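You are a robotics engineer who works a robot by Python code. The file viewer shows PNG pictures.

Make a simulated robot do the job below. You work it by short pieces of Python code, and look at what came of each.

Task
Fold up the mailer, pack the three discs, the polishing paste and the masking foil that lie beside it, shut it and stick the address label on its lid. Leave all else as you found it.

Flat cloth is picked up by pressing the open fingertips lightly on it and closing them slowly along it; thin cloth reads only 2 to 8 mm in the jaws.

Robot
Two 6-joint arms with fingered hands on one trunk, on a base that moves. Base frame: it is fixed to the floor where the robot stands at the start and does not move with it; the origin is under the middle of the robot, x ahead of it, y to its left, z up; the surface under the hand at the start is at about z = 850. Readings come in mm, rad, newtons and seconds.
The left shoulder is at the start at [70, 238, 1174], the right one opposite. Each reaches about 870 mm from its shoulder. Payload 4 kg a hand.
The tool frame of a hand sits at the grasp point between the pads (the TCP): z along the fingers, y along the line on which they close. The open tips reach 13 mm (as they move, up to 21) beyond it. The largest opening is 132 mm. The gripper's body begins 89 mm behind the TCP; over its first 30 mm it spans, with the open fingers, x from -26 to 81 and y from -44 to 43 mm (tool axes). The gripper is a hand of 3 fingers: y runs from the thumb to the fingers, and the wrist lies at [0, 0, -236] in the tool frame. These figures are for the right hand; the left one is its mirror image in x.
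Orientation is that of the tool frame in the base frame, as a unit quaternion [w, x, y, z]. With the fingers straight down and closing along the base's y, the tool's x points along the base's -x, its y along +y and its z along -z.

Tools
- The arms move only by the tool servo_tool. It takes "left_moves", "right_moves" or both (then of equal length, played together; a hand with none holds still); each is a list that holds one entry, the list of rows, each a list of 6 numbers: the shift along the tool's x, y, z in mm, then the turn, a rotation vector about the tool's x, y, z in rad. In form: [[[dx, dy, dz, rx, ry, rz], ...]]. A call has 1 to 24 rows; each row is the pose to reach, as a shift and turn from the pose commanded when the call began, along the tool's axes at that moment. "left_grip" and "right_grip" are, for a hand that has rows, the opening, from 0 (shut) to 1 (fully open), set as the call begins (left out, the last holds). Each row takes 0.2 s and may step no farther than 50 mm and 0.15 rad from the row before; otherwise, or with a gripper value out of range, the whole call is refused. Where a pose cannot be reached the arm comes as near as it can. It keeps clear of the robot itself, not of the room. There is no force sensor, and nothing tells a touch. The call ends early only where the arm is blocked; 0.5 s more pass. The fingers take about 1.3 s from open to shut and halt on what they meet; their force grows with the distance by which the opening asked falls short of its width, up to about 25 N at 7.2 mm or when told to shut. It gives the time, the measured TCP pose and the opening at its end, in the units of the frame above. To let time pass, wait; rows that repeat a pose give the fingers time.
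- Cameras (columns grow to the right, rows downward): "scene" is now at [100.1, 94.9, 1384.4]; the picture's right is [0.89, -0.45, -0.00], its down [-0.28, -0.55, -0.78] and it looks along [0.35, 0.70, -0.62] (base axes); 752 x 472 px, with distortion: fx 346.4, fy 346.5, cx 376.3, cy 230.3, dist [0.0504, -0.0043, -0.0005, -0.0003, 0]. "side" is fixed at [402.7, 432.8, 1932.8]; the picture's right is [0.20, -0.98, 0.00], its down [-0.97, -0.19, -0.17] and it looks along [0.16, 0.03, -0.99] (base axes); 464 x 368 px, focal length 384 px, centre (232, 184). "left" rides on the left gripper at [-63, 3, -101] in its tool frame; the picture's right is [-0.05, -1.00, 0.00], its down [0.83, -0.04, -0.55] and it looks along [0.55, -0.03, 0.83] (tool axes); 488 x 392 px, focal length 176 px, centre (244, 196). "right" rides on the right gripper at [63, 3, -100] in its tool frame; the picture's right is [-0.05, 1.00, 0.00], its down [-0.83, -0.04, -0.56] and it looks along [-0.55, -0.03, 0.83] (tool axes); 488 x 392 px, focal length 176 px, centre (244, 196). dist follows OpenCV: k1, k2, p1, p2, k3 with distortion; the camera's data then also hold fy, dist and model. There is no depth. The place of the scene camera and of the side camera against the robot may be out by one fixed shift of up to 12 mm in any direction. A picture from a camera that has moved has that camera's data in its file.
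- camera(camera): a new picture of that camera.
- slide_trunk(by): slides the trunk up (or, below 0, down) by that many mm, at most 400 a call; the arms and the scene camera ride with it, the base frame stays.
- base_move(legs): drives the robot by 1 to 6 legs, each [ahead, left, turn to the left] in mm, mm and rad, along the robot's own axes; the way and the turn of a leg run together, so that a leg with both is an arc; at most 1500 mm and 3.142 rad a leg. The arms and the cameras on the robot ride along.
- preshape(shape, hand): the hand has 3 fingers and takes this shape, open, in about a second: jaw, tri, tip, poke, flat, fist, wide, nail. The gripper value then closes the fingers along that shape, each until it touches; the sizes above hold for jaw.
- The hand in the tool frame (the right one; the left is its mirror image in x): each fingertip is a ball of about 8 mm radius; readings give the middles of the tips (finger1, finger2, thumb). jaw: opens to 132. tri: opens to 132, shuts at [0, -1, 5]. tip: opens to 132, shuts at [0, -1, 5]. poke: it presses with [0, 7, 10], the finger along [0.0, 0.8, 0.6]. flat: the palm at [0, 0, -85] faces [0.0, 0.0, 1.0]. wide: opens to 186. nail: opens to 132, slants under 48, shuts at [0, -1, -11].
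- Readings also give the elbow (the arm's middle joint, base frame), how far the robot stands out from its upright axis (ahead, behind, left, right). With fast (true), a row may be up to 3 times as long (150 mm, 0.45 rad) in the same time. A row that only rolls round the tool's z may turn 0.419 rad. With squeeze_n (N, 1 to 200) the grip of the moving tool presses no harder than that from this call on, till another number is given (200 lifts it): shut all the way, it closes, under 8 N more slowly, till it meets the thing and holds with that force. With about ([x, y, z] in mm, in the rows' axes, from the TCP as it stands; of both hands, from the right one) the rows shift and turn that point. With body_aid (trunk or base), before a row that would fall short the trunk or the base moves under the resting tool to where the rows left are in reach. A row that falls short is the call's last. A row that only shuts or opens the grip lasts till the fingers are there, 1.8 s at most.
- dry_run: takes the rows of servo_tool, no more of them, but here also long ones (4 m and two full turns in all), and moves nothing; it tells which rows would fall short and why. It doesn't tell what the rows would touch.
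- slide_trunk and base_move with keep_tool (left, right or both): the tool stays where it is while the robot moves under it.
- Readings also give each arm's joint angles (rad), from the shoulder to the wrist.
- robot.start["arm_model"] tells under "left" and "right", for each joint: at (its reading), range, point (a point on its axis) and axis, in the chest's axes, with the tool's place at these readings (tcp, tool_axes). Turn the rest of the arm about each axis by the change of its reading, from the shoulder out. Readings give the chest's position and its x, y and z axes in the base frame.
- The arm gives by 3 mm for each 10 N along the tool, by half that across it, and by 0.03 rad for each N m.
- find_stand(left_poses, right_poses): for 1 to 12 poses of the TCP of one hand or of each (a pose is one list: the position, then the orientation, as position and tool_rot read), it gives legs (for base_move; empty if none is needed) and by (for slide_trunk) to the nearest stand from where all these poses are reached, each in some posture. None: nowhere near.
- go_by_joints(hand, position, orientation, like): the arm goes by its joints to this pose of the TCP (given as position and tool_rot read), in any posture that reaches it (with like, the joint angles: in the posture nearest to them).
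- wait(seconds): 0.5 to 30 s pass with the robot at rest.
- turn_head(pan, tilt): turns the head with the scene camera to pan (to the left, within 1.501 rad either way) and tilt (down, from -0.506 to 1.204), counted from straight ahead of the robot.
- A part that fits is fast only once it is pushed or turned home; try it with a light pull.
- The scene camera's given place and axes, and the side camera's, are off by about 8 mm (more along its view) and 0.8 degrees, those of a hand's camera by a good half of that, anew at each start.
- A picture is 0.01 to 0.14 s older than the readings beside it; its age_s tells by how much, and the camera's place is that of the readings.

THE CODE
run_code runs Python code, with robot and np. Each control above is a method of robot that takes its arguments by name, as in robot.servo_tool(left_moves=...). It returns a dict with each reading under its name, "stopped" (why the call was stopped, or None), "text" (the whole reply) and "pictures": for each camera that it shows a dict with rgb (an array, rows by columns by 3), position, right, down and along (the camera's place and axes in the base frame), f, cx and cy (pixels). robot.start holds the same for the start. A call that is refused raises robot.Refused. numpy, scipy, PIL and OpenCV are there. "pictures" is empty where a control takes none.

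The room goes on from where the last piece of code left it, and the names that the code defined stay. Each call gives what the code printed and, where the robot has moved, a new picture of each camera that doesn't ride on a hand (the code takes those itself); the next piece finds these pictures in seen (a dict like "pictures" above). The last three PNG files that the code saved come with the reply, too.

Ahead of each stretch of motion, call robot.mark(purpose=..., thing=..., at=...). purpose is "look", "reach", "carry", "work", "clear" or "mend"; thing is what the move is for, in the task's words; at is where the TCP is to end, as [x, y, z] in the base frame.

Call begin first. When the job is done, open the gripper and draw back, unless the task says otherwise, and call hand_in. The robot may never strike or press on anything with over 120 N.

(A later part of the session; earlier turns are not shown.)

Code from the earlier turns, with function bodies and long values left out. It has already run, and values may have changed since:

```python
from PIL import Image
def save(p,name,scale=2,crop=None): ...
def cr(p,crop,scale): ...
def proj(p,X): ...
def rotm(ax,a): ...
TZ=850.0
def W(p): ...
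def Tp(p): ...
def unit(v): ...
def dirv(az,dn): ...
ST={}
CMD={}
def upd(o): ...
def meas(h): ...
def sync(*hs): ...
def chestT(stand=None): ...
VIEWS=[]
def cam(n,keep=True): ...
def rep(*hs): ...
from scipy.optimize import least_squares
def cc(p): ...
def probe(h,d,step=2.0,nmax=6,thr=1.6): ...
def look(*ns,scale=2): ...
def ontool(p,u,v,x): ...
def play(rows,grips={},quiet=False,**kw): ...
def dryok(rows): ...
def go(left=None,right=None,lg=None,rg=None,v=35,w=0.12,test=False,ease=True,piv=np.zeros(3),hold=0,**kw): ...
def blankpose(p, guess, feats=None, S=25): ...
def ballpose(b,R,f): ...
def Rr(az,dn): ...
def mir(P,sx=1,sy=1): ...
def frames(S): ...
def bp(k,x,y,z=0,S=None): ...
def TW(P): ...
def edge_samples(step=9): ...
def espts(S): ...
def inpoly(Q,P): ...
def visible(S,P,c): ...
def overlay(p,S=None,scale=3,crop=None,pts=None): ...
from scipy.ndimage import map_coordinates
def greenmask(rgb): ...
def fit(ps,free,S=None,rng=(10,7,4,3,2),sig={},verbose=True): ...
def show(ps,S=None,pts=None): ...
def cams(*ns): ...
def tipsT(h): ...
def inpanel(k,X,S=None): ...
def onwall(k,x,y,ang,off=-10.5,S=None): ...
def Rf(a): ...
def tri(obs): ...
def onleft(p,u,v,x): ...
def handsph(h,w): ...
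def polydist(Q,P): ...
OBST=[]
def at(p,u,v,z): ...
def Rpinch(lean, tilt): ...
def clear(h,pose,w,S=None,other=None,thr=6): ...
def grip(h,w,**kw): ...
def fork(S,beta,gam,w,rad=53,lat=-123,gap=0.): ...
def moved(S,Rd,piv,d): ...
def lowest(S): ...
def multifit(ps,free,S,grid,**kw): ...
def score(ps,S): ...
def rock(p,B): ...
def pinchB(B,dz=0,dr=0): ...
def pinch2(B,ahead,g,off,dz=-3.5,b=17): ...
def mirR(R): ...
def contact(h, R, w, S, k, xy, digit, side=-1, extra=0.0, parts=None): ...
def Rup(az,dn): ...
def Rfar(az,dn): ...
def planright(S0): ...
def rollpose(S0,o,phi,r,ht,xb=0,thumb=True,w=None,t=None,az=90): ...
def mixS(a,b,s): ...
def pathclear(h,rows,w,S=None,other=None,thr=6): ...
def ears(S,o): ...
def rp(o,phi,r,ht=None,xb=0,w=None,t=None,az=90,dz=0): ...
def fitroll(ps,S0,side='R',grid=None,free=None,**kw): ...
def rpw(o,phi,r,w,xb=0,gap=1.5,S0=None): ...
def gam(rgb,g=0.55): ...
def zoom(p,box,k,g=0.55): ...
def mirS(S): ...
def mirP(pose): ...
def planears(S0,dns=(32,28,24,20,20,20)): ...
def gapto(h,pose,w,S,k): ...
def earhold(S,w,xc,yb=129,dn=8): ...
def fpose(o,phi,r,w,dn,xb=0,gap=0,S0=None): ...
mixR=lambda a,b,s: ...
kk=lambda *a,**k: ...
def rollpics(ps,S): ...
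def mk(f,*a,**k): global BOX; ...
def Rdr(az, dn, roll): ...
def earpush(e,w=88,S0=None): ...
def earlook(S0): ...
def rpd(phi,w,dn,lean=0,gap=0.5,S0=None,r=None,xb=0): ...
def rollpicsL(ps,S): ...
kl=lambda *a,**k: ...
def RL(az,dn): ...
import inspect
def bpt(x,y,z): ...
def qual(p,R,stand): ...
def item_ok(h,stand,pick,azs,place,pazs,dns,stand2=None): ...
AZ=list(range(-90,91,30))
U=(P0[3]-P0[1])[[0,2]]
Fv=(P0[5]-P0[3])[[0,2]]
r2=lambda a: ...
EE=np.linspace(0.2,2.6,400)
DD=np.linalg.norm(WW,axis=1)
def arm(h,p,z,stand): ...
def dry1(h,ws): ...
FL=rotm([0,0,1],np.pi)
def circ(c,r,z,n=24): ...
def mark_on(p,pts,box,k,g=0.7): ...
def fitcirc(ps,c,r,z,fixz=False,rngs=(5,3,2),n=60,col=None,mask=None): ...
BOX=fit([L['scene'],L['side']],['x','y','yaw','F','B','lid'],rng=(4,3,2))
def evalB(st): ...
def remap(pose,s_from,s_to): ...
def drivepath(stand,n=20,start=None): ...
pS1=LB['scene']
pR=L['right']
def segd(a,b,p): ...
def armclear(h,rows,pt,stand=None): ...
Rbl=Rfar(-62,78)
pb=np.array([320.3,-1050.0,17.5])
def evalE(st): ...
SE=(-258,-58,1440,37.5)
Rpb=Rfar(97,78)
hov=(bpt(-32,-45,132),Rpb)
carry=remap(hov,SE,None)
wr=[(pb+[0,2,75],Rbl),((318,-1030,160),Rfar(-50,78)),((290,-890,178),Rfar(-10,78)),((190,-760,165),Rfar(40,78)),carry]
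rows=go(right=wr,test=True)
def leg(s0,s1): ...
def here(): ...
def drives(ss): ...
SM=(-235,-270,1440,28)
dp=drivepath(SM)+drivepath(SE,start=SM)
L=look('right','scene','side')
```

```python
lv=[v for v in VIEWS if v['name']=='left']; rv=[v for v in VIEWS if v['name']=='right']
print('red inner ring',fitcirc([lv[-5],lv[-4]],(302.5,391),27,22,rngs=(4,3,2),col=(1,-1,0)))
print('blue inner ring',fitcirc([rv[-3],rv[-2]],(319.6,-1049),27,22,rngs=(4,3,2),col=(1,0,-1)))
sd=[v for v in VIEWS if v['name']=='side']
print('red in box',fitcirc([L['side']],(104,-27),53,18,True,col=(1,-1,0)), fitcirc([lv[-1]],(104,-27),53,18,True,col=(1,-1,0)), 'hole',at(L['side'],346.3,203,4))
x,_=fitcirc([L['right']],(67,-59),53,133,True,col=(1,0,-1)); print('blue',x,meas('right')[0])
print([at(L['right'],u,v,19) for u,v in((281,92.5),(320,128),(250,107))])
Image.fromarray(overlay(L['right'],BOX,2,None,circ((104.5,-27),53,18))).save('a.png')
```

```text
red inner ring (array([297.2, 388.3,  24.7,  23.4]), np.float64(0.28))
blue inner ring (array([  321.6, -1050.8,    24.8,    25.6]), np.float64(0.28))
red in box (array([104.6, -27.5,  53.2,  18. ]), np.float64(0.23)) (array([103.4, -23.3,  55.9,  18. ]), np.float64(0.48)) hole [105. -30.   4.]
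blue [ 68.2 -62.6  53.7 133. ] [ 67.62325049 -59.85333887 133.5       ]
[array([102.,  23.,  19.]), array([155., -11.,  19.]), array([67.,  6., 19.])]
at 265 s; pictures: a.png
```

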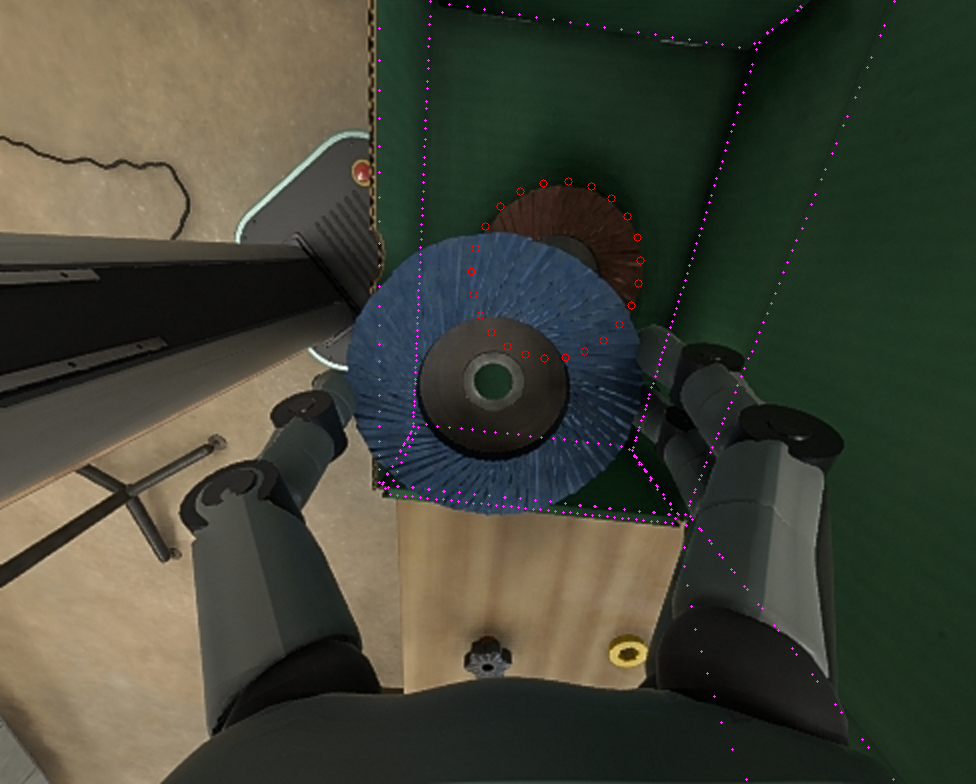

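```python
Rpb=Rfar(92,78); pp=np.array([103.5,-27,37.5])
wr=[((99,-36,112),Rpb),(pp+[0,0,20],Rpb),(pp,Rpb)]
rows=go(right=wr,v=25,test=True); pathclear('right',rows['right'],97,thr=8); print(clear('right',(pp,Rpb),120,thr=10))
go(right=wr,v=25); p1=cam('right')
robot.mark(purpose='clear',thing='blue disc',at=W(pp+[0,0,90]).tolist())
grip('right',120); p2=cam('right')
Image.fromarray(np.hstack([cr(p1,(100,60,400,330),3),cr(p2,(100,60,400,330),3)])).save('a.png')
def cub(x):
    cx,cy,yaw,l,w,h=x; R=rotm([0,0,1],np.radians(yaw))
    return np.array([R@np.array([a*l/2,b*w/2,0])+[cx,cy,0.5+c*h] for c in(0,1) for a,b in((1,1),(-1,1),(-1,-1),(1,-1))])
def fitcub(ps,x0,rngs=(4,3,2),z0=0,sig=(50,50,50,20,20,20)):
    x=np.array(x0,float); qs=[cc(p) for p in ps]; ts0=np.linspace(0.12,0.88,9)
    E=[(i,(i+1)%4) for i in range(4)]+[(4+i,4+(i+1)%4) for i in range(4)]+[(i,i+4) for i in range(4)]
    for R_ in rngs:
        M=[]; C=cub(x)+[0,0,z0]
        for p,q in zip(ps,qs):
            eye=Tp(q['position']); ctr=C.mean(0); vis=[(eye-(C[i]+C[(i+1)%4])/2)[:2]@((C[i]+C[(i+1)%4])/2-ctr)[:2]>0 for i in range(4)]
            I=np.log(p['rgb'].astype(float)+10)
            for k,(a,b) in enumerate(E):
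                if k<4 and not vis[k]: continue
                if k>=8 and vis[k-8]==vis[(k-9)%4]: continue
                wt=0.4 if 4<=k<8 and vis[k-4] else 1
                uv=proj(q,TW(C[a]+ts0[:,None]*(C[b]-C[a]))); d=unit(uv[-1]-uv[0]); nn=np.array([-d[1],d[0]])
                ts=np.arange(-R_-1,R_+1.01,0.25); X=uv[:,None]+ts[None,:,None]*nn
                J=np.stack([map_coordinates(I[...,c],[X[...,1],X[...,0]],order=1) for c in range(3)],-1)
                if wt==1: J=np.stack([J[...,0]-J[...,1],J[...,0]-J[...,2],0.4*J[...,1]],-1)
                g=np.linalg.norm(J[:,8:]-J[:,:-8],axis=2); M.append((q,a,b,uv+ts[4:-4][g.argmax(1)][:,None]*nn,nn,wt))
        def res(y):
            C=cub(y)+[0,0,z0]; return np.r_[np.concatenate([wt*(proj(q,TW(C[a]+ts0[:,None]*(C[b]-C[a])))-t)@nn for q,a,b,t,nn,wt in M]),(y-x0)/np.array(sig)]
        so=least_squares(res,x,loss='cauchy',f_scale=0.5); x=so.x
    return x.round(1)
xp=fitcub([pR,pS1],(480,-475,90,100,35,28)); xf=fitcub([L['side'],pS1],(467,-257,28,100,48,18)); print(xp,xf)
Image.fromarray(np.hstack([mark_on(pR,cub(xp),(100,45,190,105),8),mark_on(pS1,cub(xp),(398,128,458,168),12)])).save('b.png')
Image.fromarray(np.hstack([mark_on(L['side'],cub(xf),(395,55,447,107),12),mark_on(pS1,cub(xf),(306,116,358,168),12)])).save('c.png')
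```

```text
check right: n=6 err=0.2 margin=0.12 jump=0.08 end=[-0.44, 0.02, 0.0, 2.04, 0.19, -1.48, 0.63]
[]
 right: t=266.8 at [104.6 -29.4  37.2] dev [ 1.1 -2.4 -0.3] rot [-0.1  0.2  0. ] w=95.6
right width 118.4 [[11.8, 67.6, 4.7], [-11.9, 67.8, 4.7], [-0.6, -69.9, 3.8]] t 268.1
[ 484.9 -484.8   90.9   99.1   30.6   23.6] [ 471.4 -260.8   27.2   97.4   43.3   14.9]
at 268 s; pictures: scene, side, a.png, b.png, c.png
```

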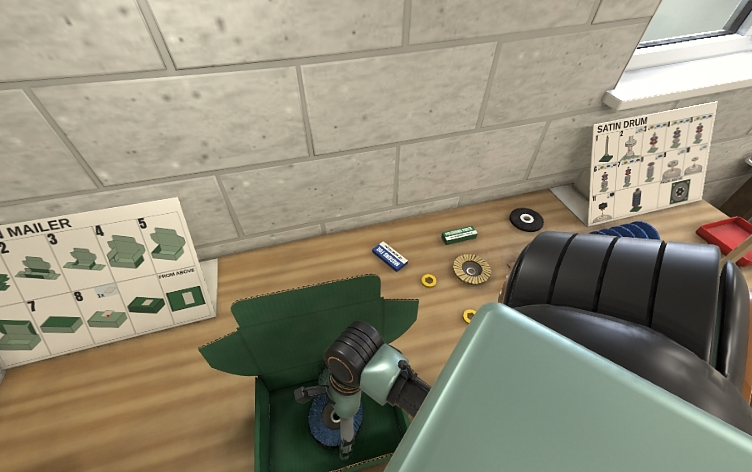

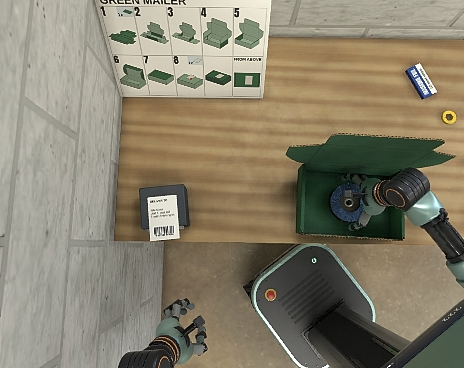

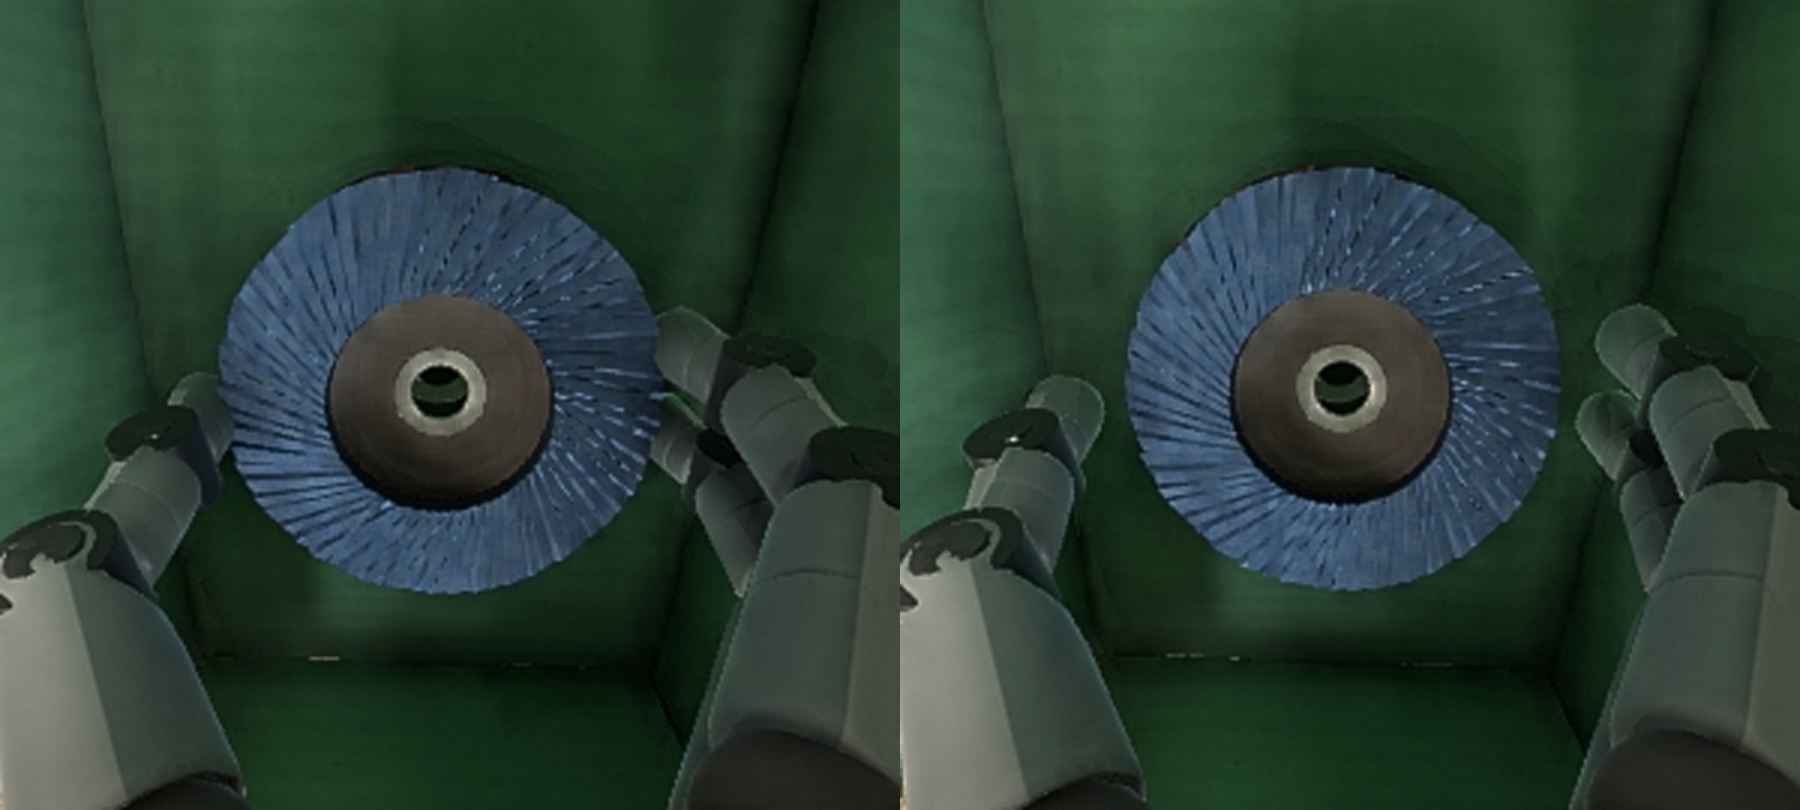

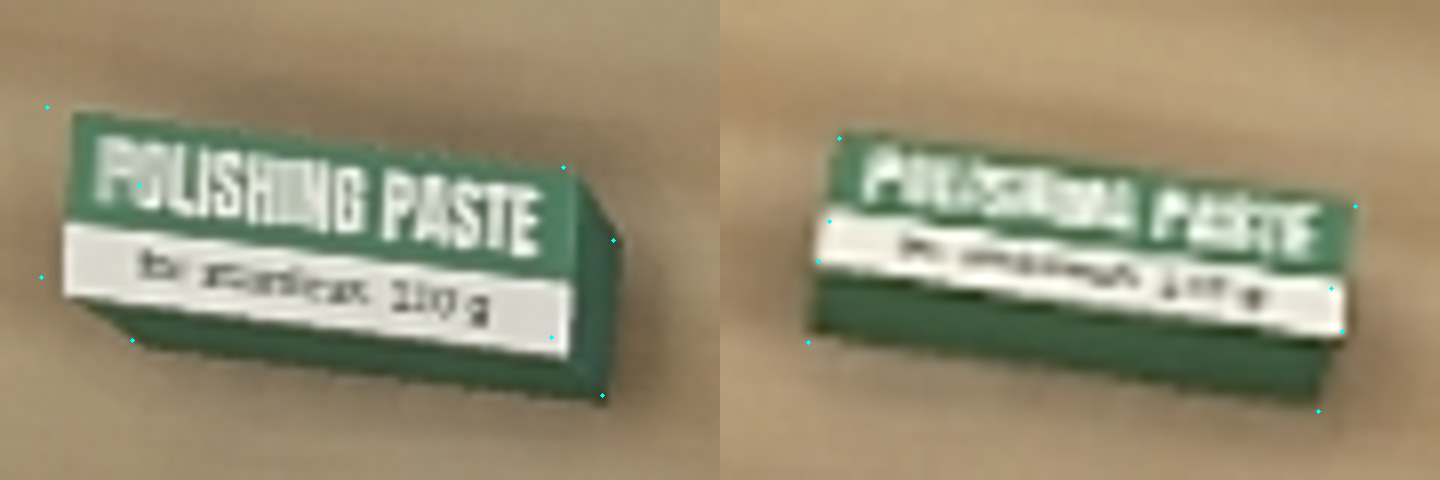

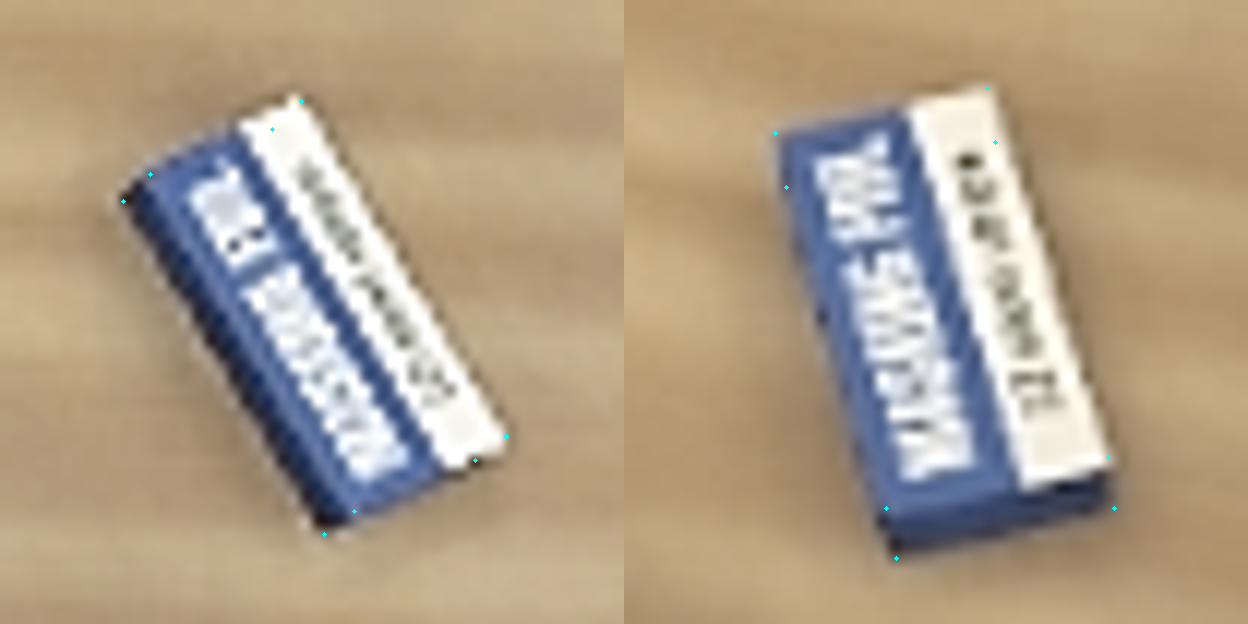

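```python
S0=here(); print(np.round(S0,1))
f=lambda r:(round(float(r[0]),2),None if r[1] is None else r[1].tolist())
for dn in(66,70,74):
    print(dn,'paste hover',f(arm('right',(485,-485,95),dirv(1,dn),S0)),'low trunk',f(arm('right',(485,-485,17),dirv(1,dn),(S0[0],S0[1],S0[2]-80,S0[3]))),'place',f(arm('right',bpt(0,80,17),dirv(87,dn),S0)),'hover',f(arm('right',bpt(0,70,110),dirv(87,dn),S0)))
for dn in(76,80,84):
    print(dn,'foil',f(arm('right',(471,-261,15),dirv(-63,dn),S0)),f(arm('right',(471,-261,70),dirv(-63,dn),S0)),'place',f(arm('right',bpt(0,-88,15),dirv(87,dn),S0)),f(arm('right',bpt(0,-88,105),dirv(87,dn),S0)))
for az in(20,40,60): print(az,'tan',f(arm('right',(359,-461,17),dirv(az,78),S0)),f(arm('right',(359,-455,50),dirv(az,78),S0)),f(arm('right',(340,-400,90),dirv(az,78),S0)))
for P in((95,-150,120),(95,-230,120),(120,-290,110),(200,-330,100),(300,-400,100)):
    print(P,[f(arm('right',P,dirv(az,72),S0)) for az in(87,45,0)])
```

```text
[-260.9  -56.1 1440.6   37.7]
66 paste hover (0.1, [-0.25, 1.15, 0.85, 0.69]) low trunk (0.09, [-0.26, 1.16, 0.86, 0.69]) place (0.04, [-0.35, -0.1, 1.87, 1.26]) hover (0.03, [-0.37, -0.11, 2.18, 1.54])
70 paste hover (0.13, [-0.12, 1.12, 0.76, 0.82]) low trunk (0.13, [-0.13, 1.12, 0.77, 0.82]) place (-0.01, [-0.33, -0.15, 1.86, 1.32]) hover (-0.04, [-0.34, -0.18, 2.17, 1.61])
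74 paste hover (0.05, [0.05, 1.08, 0.64, 0.94]) low trunk (0.05, [0.03, 1.08, 0.65, 0.94]) place (-0.05, [-0.3, -0.19, 1.85, 1.38]) hover (-0.11, [-0.31, -0.25, 2.15, 1.67])
76 foil (0.11, [0.43, 0.58, 0.72, 1.22]) (0.4, [0.33, 0.66, 1.0, 1.41]) place (0.41, [-0.64, 0.36, 2.04, 1.2]) (0.11, [-0.7, 0.63, 2.34, 1.31])
80 foil (0.06, [0.46, 0.6, 0.67, 1.21]) (0.35, [0.35, 0.69, 0.96, 1.4]) place (0.4, [-0.6, 0.3, 2.05, 1.3]) (0.11, [-0.64, 0.51, 2.34, 1.47])
84 foil (0.01, [0.5, 0.62, 0.58, 1.2]) (0.29, [0.37, 0.71, 0.91, 1.39]) place (0.38, [-0.56, 0.24, 2.04, 1.39]) (0.12, [-0.59, 0.39, 2.33, 1.61])
20 tan (0.14, [-0.55, 1.11, 1.06, 0.67]) (-0.05, [-0.8, 1.3, 1.21, 0.54]) (-0.61, None)
40 tan (0.17, [-0.48, 1.08, 0.96, 0.76]) (-0.01, [-0.71, 1.26, 1.12, 0.65]) (-0.58, None)
60 tan (0.2, [-0.36, 1.05, 0.83, 0.9]) (0.05, [-0.58, 1.2, 1.01, 0.81]) (-0.5, None)
(95, -150, 120) [(-0.16, [-1.09, 1.41, 2.38, 0.67]), (-0.01, [-0.98, 0.76, 2.46, 1.08]), (-0.02, [-0.84, 0.12, 2.47, 1.4])]
(95, -230, 120) [(-0.78, None), (-0.55, None), (-0.12, [-1.17, 0.99, 2.48, 1.15])]
(120, -290, 110) [(-0.98, None), (-0.83, None), (-0.54, None)]
(200, -330, 100) [(-0.96, None), (-0.96, None), (-0.79, None)]
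(300, -400, 100) [(-0.64, None), (-0.86, None), (-0.88, None)]
at 268 s; pictures: none, as the robot has not moved
```

```python
def zmax(x,y,az,dn,S,thr=0.0):
    zs=[z for z in range(15,200,10) if arm('right',(x,y,z),dirv(az,dn),S)[0]>thr]
    return (zs[0],zs[-1]) if zs else None
PTS=((100,-120),(100,-170),(100,-220),(120,-270),(160,-300),(200,-310),(260,-320),(330,-340),(400,-400),(359,-461),(485,-485),(471,-261))
for S in(S0,(S0[0],S0[1],1490,S0[3]),(-250,-100,1490,30),(-250,-30,1490,25)):
    print(np.round(S))
    for az in(90,45,0,-63):
        print('  az',az,[zmax(x,y,az,76,S) for x,y in PTS])
```

```text
[-261.  -56. 1441.   38.]
  az 90 [(15, 145), (15, 95), (15, 45), None, None, (15, 15), (15, 25), (15, 55), (35, 105), (25, 75), None, (65, 195)]
  az 45 [(15, 115), (15, 115), (15, 45), None, None, (15, 15), (15, 15), (15, 35), (15, 75), (15, 45), (195, 195), (15, 195)]
  az 0 [(15, 125), (15, 105), (15, 95), (15, 35), (15, 25), (15, 25), (15, 35), (15, 45), (15, 65), (15, 35), (105, 145), (15, 195)]
  az -63 [(15, 85), (15, 135), (15, 125), (15, 105), (15, 75), (15, 65), (15, 65), (15, 85), (15, 105), (15, 55), (115, 195), (15, 195)]
[-261.  -56. 1490.   38.]
  az 90 [(15, 195), (15, 145), (15, 95), (15, 55), (15, 55), (15, 65), (15, 75), (15, 105), (85, 155), (75, 125), None, (115, 195)]
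  az 45 [(15, 165), (15, 165), (15, 95), (15, 55), (15, 45), (15, 55), (15, 65), (15, 85), (25, 125), (25, 95), None, (45, 195)]
  az 0 [(15, 175), (15, 155), (15, 145), (15, 85), (15, 75), (15, 75), (15, 85), (15, 95), (15, 115), (15, 85), (145, 195), (15, 195)]
  az -63 [(15, 135), (15, 185), (15, 175), (15, 155), (15, 125), (15, 115), (15, 115), (15, 135), (15, 155), (15, 105), (165, 195), (55, 195)]
[-250 -100 1490   30]
  az 90 [(15, 195), (15, 195), (15, 195), (15, 135), (15, 115), (15, 125), (15, 145), (15, 185), (55, 195), (35, 165), None, (115, 195)]
  az 45 [(15, 65), (15, 175), (15, 175), (15, 155), (15, 125), (15, 125), (15, 135), (15, 165), (15, 195), (15, 125), (175, 195), (45, 195)]
  az 0 [None, (15, 55), (15, 165), (15, 175), (15, 165), (15, 155), (15, 165), (15, 185), (15, 195), (15, 125), (105, 195), (25, 195)]
  az -63 [None, None, (15, 195), (15, 195), (15, 195), (15, 195), (15, 195), (15, 195), (15, 195), (15, 175), (135, 195), (75, 195)]
[-250  -30 1490   25]
  az 90 [(15, 195), (15, 195), (15, 145), (15, 105), (15, 105), (15, 115), (15, 145), (15, 195), (105, 195), (105, 195), None, (155, 195)]
  az 45 [(15, 185), (15, 175), (15, 165), (15, 115), (15, 105), (15, 105), (15, 125), (15, 165), (45, 195), (35, 165), None, (75, 195)]
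  az 0 [(15, 45), (15, 175), (15, 165), (15, 155), (15, 125), (15, 125), (15, 145), (15, 185), (15, 195), (15, 155), (185, 195), (45, 195)]
  az -63 [None, (15, 155), (15, 195), (15, 195), (15, 185), (15, 195), (15, 195), (15, 195), (15, 195), (15, 195), None, (85, 195)]
at 268 s; pictures: none, as the robot has not moved
```

```python
from scipy.optimize import minimize
from scipy.interpolate import CubicSpline
def aabb(X,lo,hi):
    d=np.maximum(np.array(lo)-X,X-np.array(hi)); return np.linalg.norm(np.maximum(d,0),axis=-1)+np.minimum(d.max(-1),0)
BOXES=[((86,-135,0),(92,135,84)),((83,-125,80),(94,125,330)),((83,-192,135),(94,192,252)),((83,-160,92),(94,160,140)),((-92,-135,0),(-87,135,82)),((-90,-135,0),(90,-125,82)),((-90,125,0),(90,135,82))]
def armv(h,P,Zs,stand):
    c,Rc=chestT(stand); s=1 if h=='left' else -1; S=np.array([67,s*236,1.]); w=(P-236*Zs-c)@Rc-S; w[:,1]*=s; d=np.linalg.norm(w,axis=1)
    e=np.interp(-d,-DD,EE); b=U[0]+np.cos(e)*Fv[0]-np.sin(e)*Fv[1]; a=-(U[1]+np.sin(e)*Fv[0]+np.cos(e)*Fv[1]); r=w[:,1]/a
    q2=np.arcsin(np.clip(r,-.999,.999)); q1=np.arctan2(w[:,0],-w[:,2])-np.arctan2(b,a*np.cos(q2))
    def rs(x,z): y=-z*np.sin(q2); z=z*np.cos(q2); return np.stack([x*np.cos(q1)-z*np.sin(q1),y,x*np.sin(q1)+z*np.cos(q1)],1)
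    el=rs(U[0]+0*e,U[1]+0*e); f=rs(np.sin(e),-np.cos(e)); zz=Zs@Rc; zz[:,1]*=s; pit=np.arccos(np.clip((f*zz).sum(1),-1,1)); el[:,1]*=s
    m=np.min([(629-d)/100,(r+0.14)*1.0,(0.945-r)*3,1.97-pit,q1+1.08,2.46-e],0)
    return m,c+(el+S)@Rc.T
def optpath(a,b,mid,stand,w,item=None,skip=(),Rf=Rfar,cl=14,am=0.04,n=36,flip=False,h='right'):
    Ph,rh,nm=handsph(h,w); keep=[i for i,x in enumerate(nm)]; 
    if item is not None: Ph=np.r_[Ph,item[0]]; rh=np.r_[rh,item[1]]
    t,Rb=frames(BOX)['base']; K=len(mid); ts=np.linspace(0,1,n); OB=np.array([o[1:] for o in OBST if o[0] not in skip],float)
    def curve(x): return CubicSpline(np.linspace(0,1,K+2),np.vstack([a,x.reshape(K,5),b]),bc_type='natural')(ts)
    def ev(x):
        C=curve(x); Rs=np.array([Rf(c[3],c[4])@(FL if flip else np.eye(3)) for c in C]); P=C[:,:3]; m,el=armv(h,P,Rs[:,:,2],stand)
        X=P[:,None]+np.einsum('nij,kj->nki',Rs,Ph); wr_=P-236*Rs[:,:,2]; Fa=np.stack([wr_+(el-wr_)*s for s in(.2,.45,.7,1)],1)
        X=np.concatenate([X,Fa],1); r=np.r_[rh,[50,45,55,62]]; Xb=(X-t)@Rb+[0,0,t[2]]
        d=np.min([aabb(Xb,*bx) for bx in BOXES],0)-r; d=np.minimum(d,X[...,2]-r+6)
        do=np.hypot(np.maximum(np.hypot(X[...,0,None]-OB[:,0],X[...,1,None]-OB[:,1])-OB[:,2],0),np.maximum(X[...,2,None]-OB[:,3],0)).min(-1)-r
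        return C,m,np.minimum(d,do).min(1)
    def cost(x):
        C,m,d=ev(x); D=np.diff(C*[1,1,1,3,4],axis=0); 
        return (D**2).sum()*n/2e4+(np.maximum(am-m,0)**2).sum()*3000+(np.maximum(cl-d,0)**2).sum()*0.15
    so=minimize(cost,np.array(mid,float).ravel(),method='L-BFGS-B',options=dict(maxiter=120,eps=0.05,maxfun=6000)); C,m,d=ev(so.x)
    print(so.x.reshape(K,5).round().tolist(),'arm',m.min().round(2),'clear',d.min().round(1),d.argmin())
    return [(c[:3],Rf(c[3],c[4])@(FL if flip else np.eye(3))) for c in C[1:]]
SH=(S0[0],S0[1],1490,S0[3])
OBST[:]=[o for o in OBST if o[0] not in('paste','foil','tan')]+[('paste',485.,-485.,52,25),('foil',471.,-261.,52,17),('tan',359.,-461.,52,25)]
f_=lambda *a:print(f(arm(*a)))
for z in(60,80,100): f_('right',(485,-485,z),dirv(1,70),SH); f_('right',(440,-460,z),dirv(1,70),SH)
w1=optpath([104,-29,87,92,78],[440,-450,85,1,70],[[95,-120,125,70,78],[100,-230,110,10,76],[200,-320,65,-20,76],[320,-370,70,-10,74]],SH,120)
```

```text
(-0.35, None)
(0.14, [-0.15, 0.95, 0.76, 0.68])
(-0.24, None)
(0.23, [-0.25, 1.02, 0.88, 0.68])
(-0.07, [0.17, 0.97, 0.44, 0.8])
(0.15, [-0.35, 1.1, 0.97, 0.67])
[[81.0, -123.0, 154.0, 54.0, 76.0], [110.0, -227.0, 110.0, 16.0, 74.0], [202.0, -311.0, 70.0, 5.0, 74.0], [320.0, -375.0, 71.0, -0.0, 72.0]] arm 0.04 clear 6.6 0
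at 268 s; pictures: none, as the robot has not moved
```

```python
o=robot.slide_trunk(by=49); upd(o); sync(); SH=here(); print(np.round(SH,1)); p0=CMD['right'][0]; print(p0)
w1=optpath([*p0,92,78],[480,-482,135,1,70],[[90,-90,140,70,77],[100,-205,120,25,74],[190,-305,70,5,74],[330,-385,80,0,72]],SH,120,cl=12)
rows=go(right=w1,test=True); pathclear('right',rows['right'],120,thr=8)
robot.mark(purpose='reach',thing='polishing paste',at=W((485,-485,17)).tolist())
go(right=w1)
L=look('right','scene')
```

```text
[-261.4  -55.7 1490.    37.7]
[105.52168373 -29.82287504  85.4       ]
[[83.0, -106.0, 141.0, 57.0, 74.0], [109.0, -206.0, 117.0, 20.0, 70.0], [201.0, -297.0, 79.0, 6.0, 68.0], [339.0, -387.0, 77.0, 4.0, 69.0]] arm 0.04 clear 5.1 0
 check right: n=26 err=0.3 margin=0.03 jump=0.23 end=[-0.16, 1.11, 0.0, 0.8, 1.39, -0.79, 1.42]
 right: t=276.6 at [ 479.4 -481.2  135.7] dev [-0.6  0.8  0.7] rot [ 0.1 -0.2  0.2] w=118.5
at 277 s; pictures: scene, side, a.png, b.png
```

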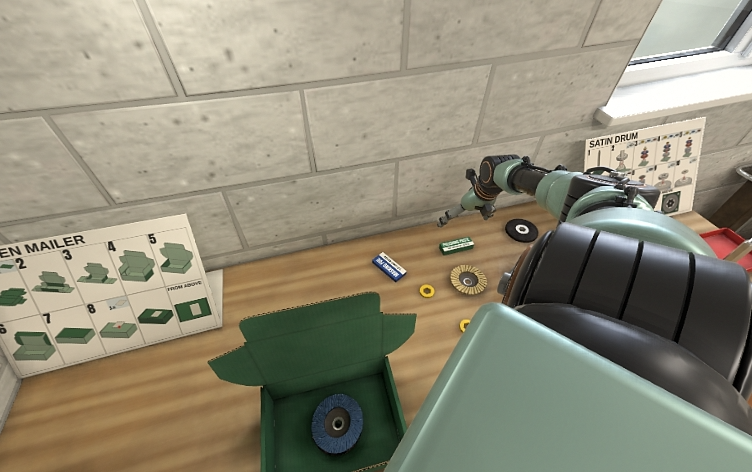

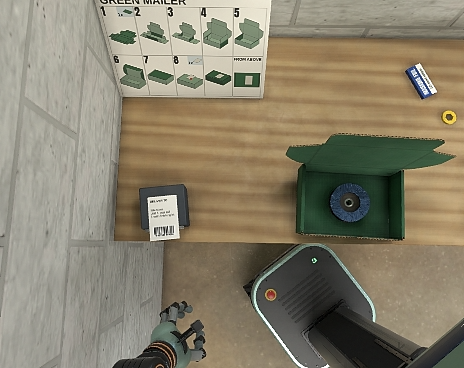

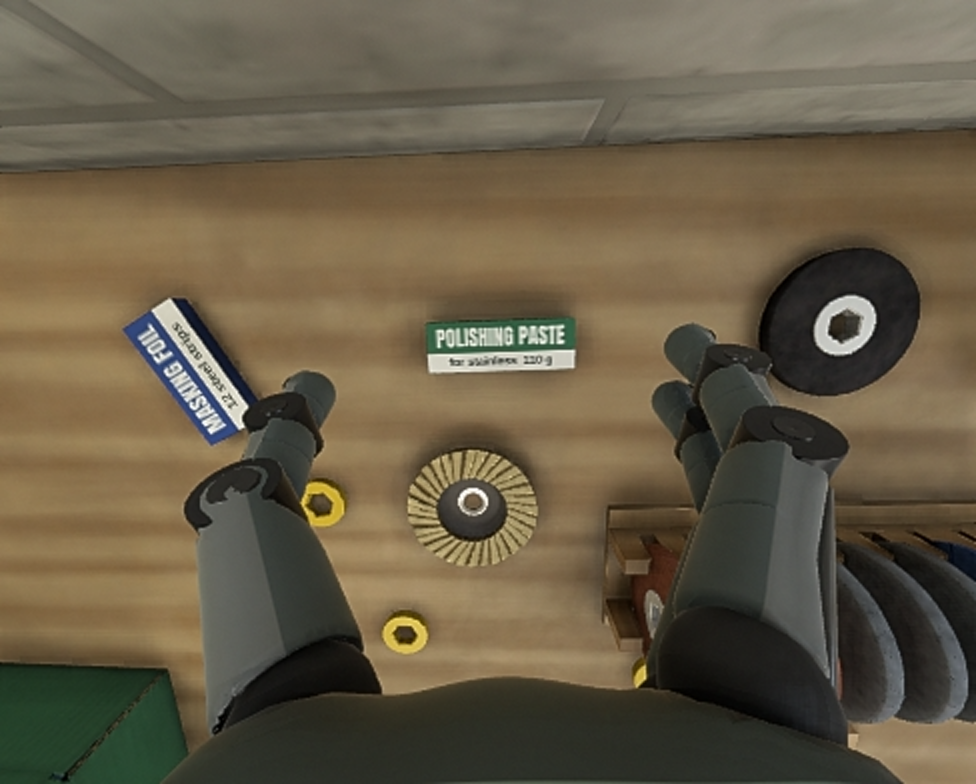

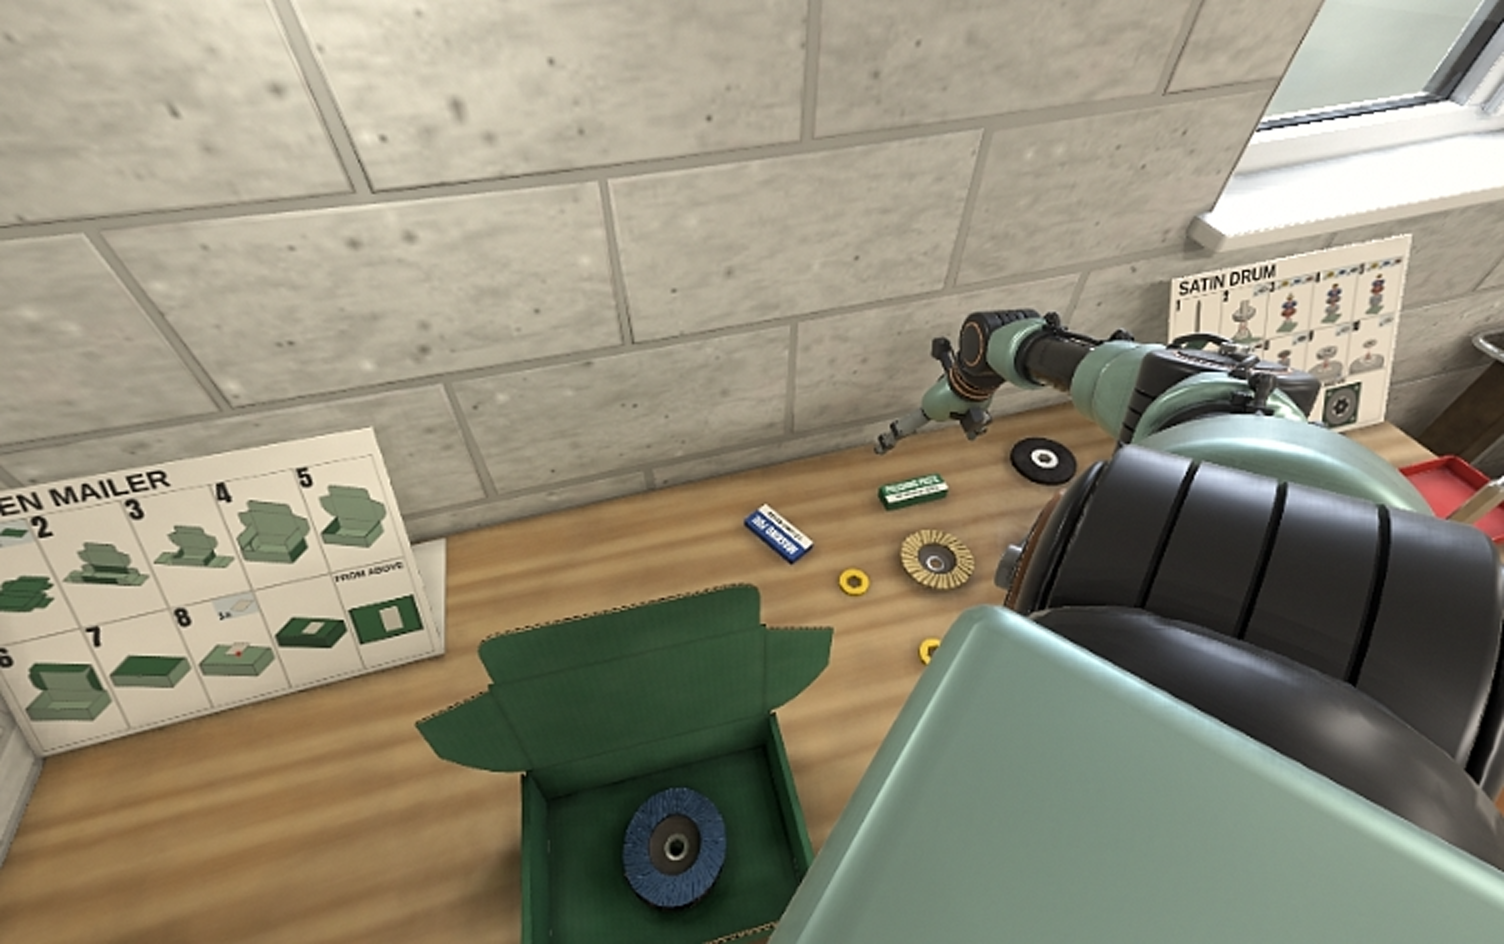

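```python
pH=L['right']
xp=fitcub([pH,pR],(483,-486,91,100,34,26),sig=(50,50,50,20,20,5)); print(xp, fitcub([pH],(483,-486,91,100,34,26),sig=(50,50,50,20,20,0.1)))
xf=fitcub([pH],(471,-261,27,98,44,15),sig=(50,50,50,20,20,2)); print(xf,fitcub([pH,sd[-1]],(471,-261,27,98,44,15)))
print('tan',fitcirc([pH],(359,-461),52,17,True),fitcirc([pH,pR],(359,-461),52,17),at(pH,236.5,250.5,1))
Image.fromarray(np.hstack([mark_on(pH,cub(xp),(200,140,300,215),8),mark_on(pH,cub(xf),(55,145,130,220),8)])).save('a.png')
```

```text
[ 484.7 -485.9   90.1   99.3   32.5   20.6] [ 484.5 -485.3   90.3   98.3   32.7   26. ]
[ 468.4 -259.5   26.8   99.8   44.2   12.8] [ 469.1 -261.4   27.7   98.4   41.7   15.8]
tan (array([ 357.5, -460.8,   49.9,   17. ]), np.float64(0.4)) (array([ 358.8, -461.9,   49.5,   16.5]), np.float64(0.67)) [ 355. -461.    1.]
at 277 s; pictures: a.png
```

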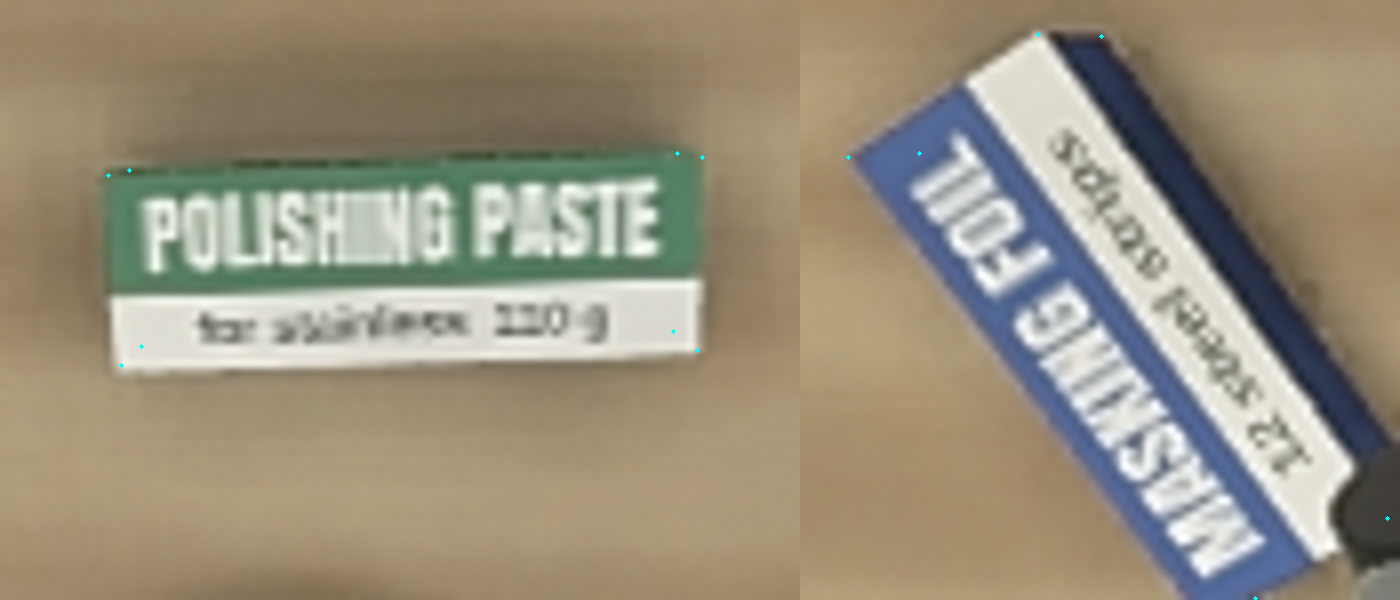

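```python
o=robot.slide_trunk(by=-103); upd(o); sync(); rep('right')
Rpa=Rfar(0.3,70); pg=np.array([482.8,-485.8,18.0])
go(right=[(pg,Rpa)],v=15)
pq=cam('right'); print(fitcub([pq],(484,-485.6,90,99,33,23),sig=(50,50,50,20,20,0.1)),fitcub([pq,pH],(484,-485.6,90,99,33,23)), tipsT('right').round(1))
save(pq,'a.png')
```

```text
right: t=278.4 at [ 479.2 -482.7   34.1] dev [0. 0. 0.] rot [0. 0. 0.] w=118.5
 right: t=279.2 at [ 485.2 -485.5   17. ] dev [ 2.4  0.3 -1. ] rot [0.4 0.1 0.2] w=118.5
[ 485.3 -485.5   90.4   98.6   32.6   23. ] [ 484.3 -485.4   90.3  101.9   34.    18.8] [[ 498.4 -553.    16.2]
 [ 476.1 -553.4    8.1]
 [ 485.3 -415.6   13.7]]
at 279 s; pictures: scene, side, a.png
```

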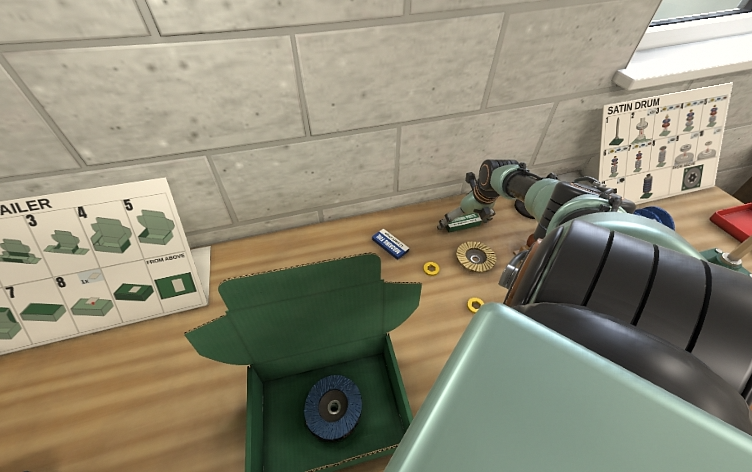

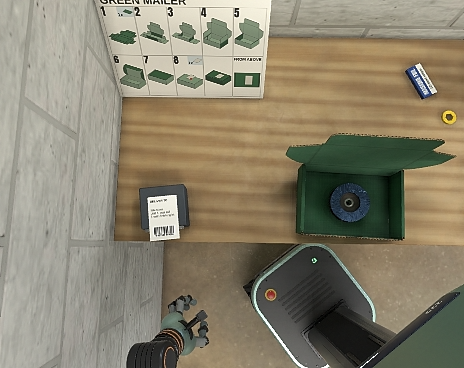

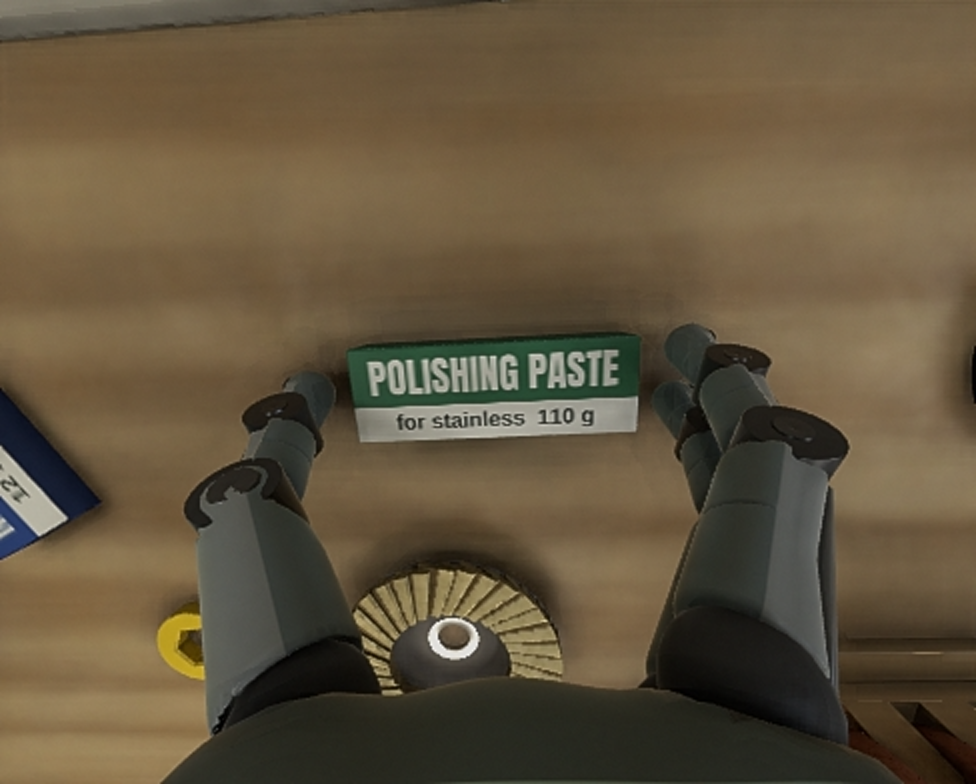

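```python
grip('right',0,squeeze_n=14); rep('right'); zpick=meas('right')[0][2]
robot.mark(purpose='carry',thing='polishing paste',at=W(bpt(0,80,18)).tolist())
if ST['right_width']>90:
    o=robot.slide_trunk(by=103); upd(o); sync(); rep('right'); SH=here()
pq=cam('right'); save(pq,'a.png')
OBST[:]=[o for o in OBST if o[0]!='paste']
item=(np.array([[0,y,6.] for y in(-40,-15,15,40)]),np.full(4,19.))
p0=CMD['right'][0]; pp=bpt(0,80,0); pp[2]=zpick+3.2
w1=optpath([*p0,0.3,70],[*(bpt(0,72,0)+[0,0,95]),87,70],[[360,-400,80,0,70],[210,-305,72,5,70],[105,-205,118,25,70],[85,-70,135,70,70]],SH,99,item=item,cl=12)
w1+=[(pp+[0,0,25],Rfar(87.2,70)),(pp,Rfar(87.2,70))]
rows=go(right=w1,test=True); pathclear('right',rows['right'],99,thr=8)
```

```text
right width 95.0 [[11.5, 54.3, 4.9], [-11.5, 55.2, 4.9], [0.6, -59.6, 4.1]] t 280.7
 right: t=280.7 at [ 483.6 -485.9   18.8] dev [ 0.8 -0.1  0.8] rot [0.1 0.1 0.1] w=95.0
 right: t=282.5 at [ 484.3 -485.1  120.5] dev [0. 0. 0.] rot [0. 0. 0.] w=91.5
[[357.0, -394.0, 80.0, 3.0, 66.0], [220.0, -306.0, 74.0, 6.0, 62.0], [132.0, -201.0, 118.0, 18.0, 60.0], [109.0, -85.0, 115.0, 54.0, 64.0]] arm -0.02 clear 11.8 21
right hand would fall short: row 8, 9, 10, 11 (row 8: joint 6 at its end (1 is at the shoulder); short by 35.0 mm and 0.017 rad; another posture of the arm reaches the last pose; with body_aid the robot looks for a place from which the rows are in reach)
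right fingertips at the last pose, as now bent (base frame): [[629.0, 253.0, 870.0], [632.0, 231.0, 862.0], [520.0, 227.0, 867.0]]
 check right: n=27 err=14.2 margin=0.00 jump=0.31 end=[-0.3, -0.14, 0.0, 1.7, 0.15, -1.19, 0.61]
26 [109.  56.  22.] [('base', 'f2tip', 2.3), ('table', 'f2tip', 4.9)]
at 283 s; pictures: scene, side, a.png
```

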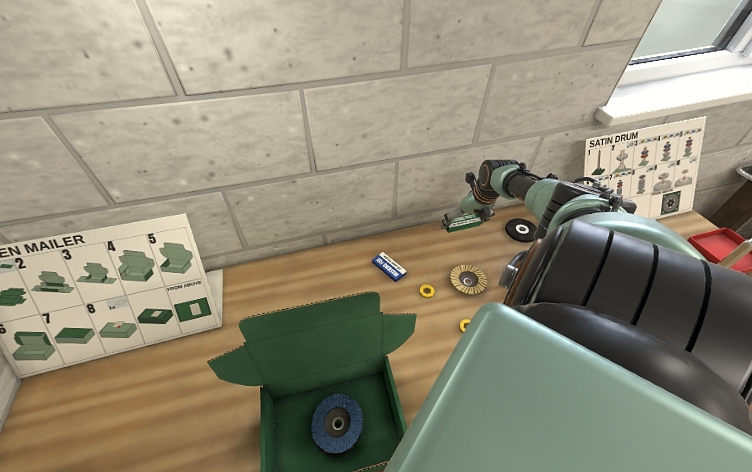

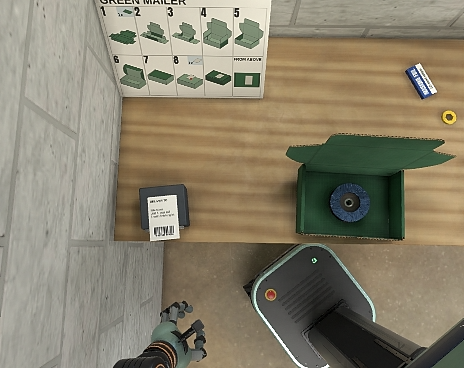

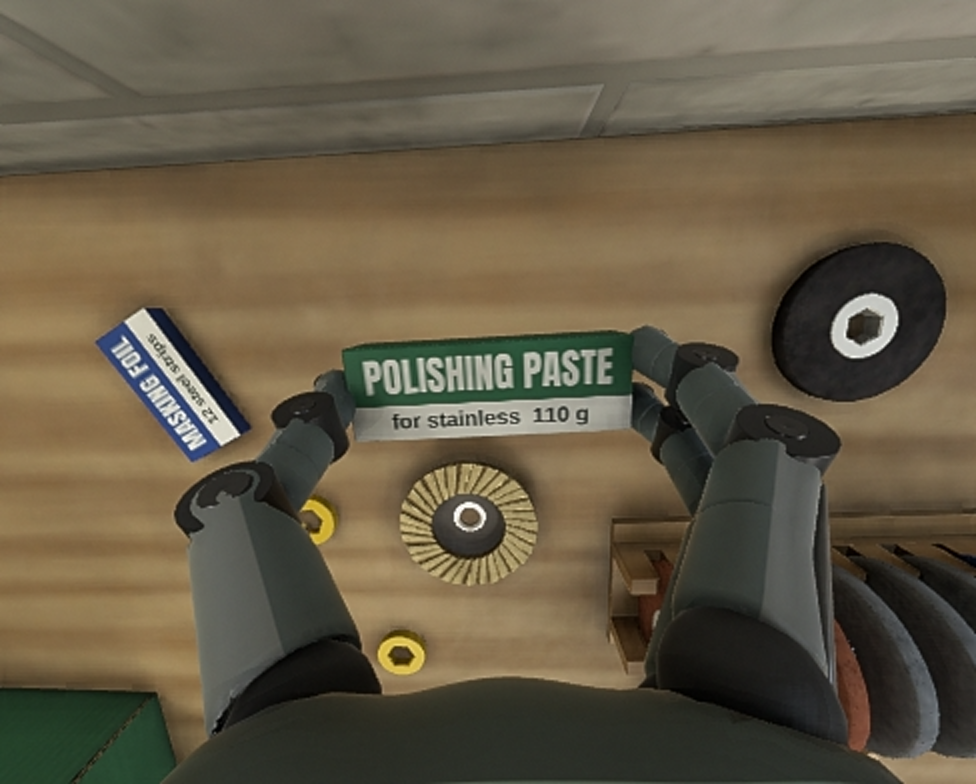

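```python
src=inspect.getsource(armv).replace('1.97-pit,','1.97-pit,(pit-0.56)*0.6,'); exec(src)
w1=optpath([*p0,0.3,70],[*(bpt(0,72,0)+[0,0,80]),87,70],[[360,-400,75,0,72],[210,-305,68,5,73],[105,-205,118,25,73],[85,-70,135,70,72]],SH,95,item=item,cl=12,am=0.02)
w1+=[(pp+[0,0,25],Rfar(87.2,70)),(pp,Rfar(87.2,70))]
rows=go(right=w1,test=True); pathclear('right',rows['right'],95,thr=8)
print([ (r[0].round().tolist()) for r in rows['right'][::2]])
```

```text
[[362.0, -376.0, 83.0, -5.0, 69.0], [224.0, -302.0, 72.0, 5.0, 62.0], [134.0, -200.0, 118.0, 22.0, 59.0], [111.0, -76.0, 108.0, 54.0, 65.0]] arm -0.01 clear 11.8 21
 check right: n=26 err=0.8 margin=0.00 jump=0.27 end=[-0.3, -0.14, 0.0, 1.7, 0.15, -1.19, 0.61]
25 [109.  56.  22.] [('base', 'f2tip', 2.3), ('table', 'f2tip', 4.9)]
[[473.0, -473.0, 117.0], [424.0, -425.0, 101.0], [371.0, -383.0, 86.0], [312.0, -349.0, 73.0], [250.0, -318.0, 68.0], [194.0, -279.0, 82.0], [151.0, -231.0, 107.0], [124.0, -172.0, 121.0], [114.0, -122.0, 118.0], [111.0, -74.0, 108.0], [109.0, -24.0, 97.0], [109.0, 28.0, 86.0], [109.0, 56.0, 39.0]]
at 283 s; pictures: scene, side
```

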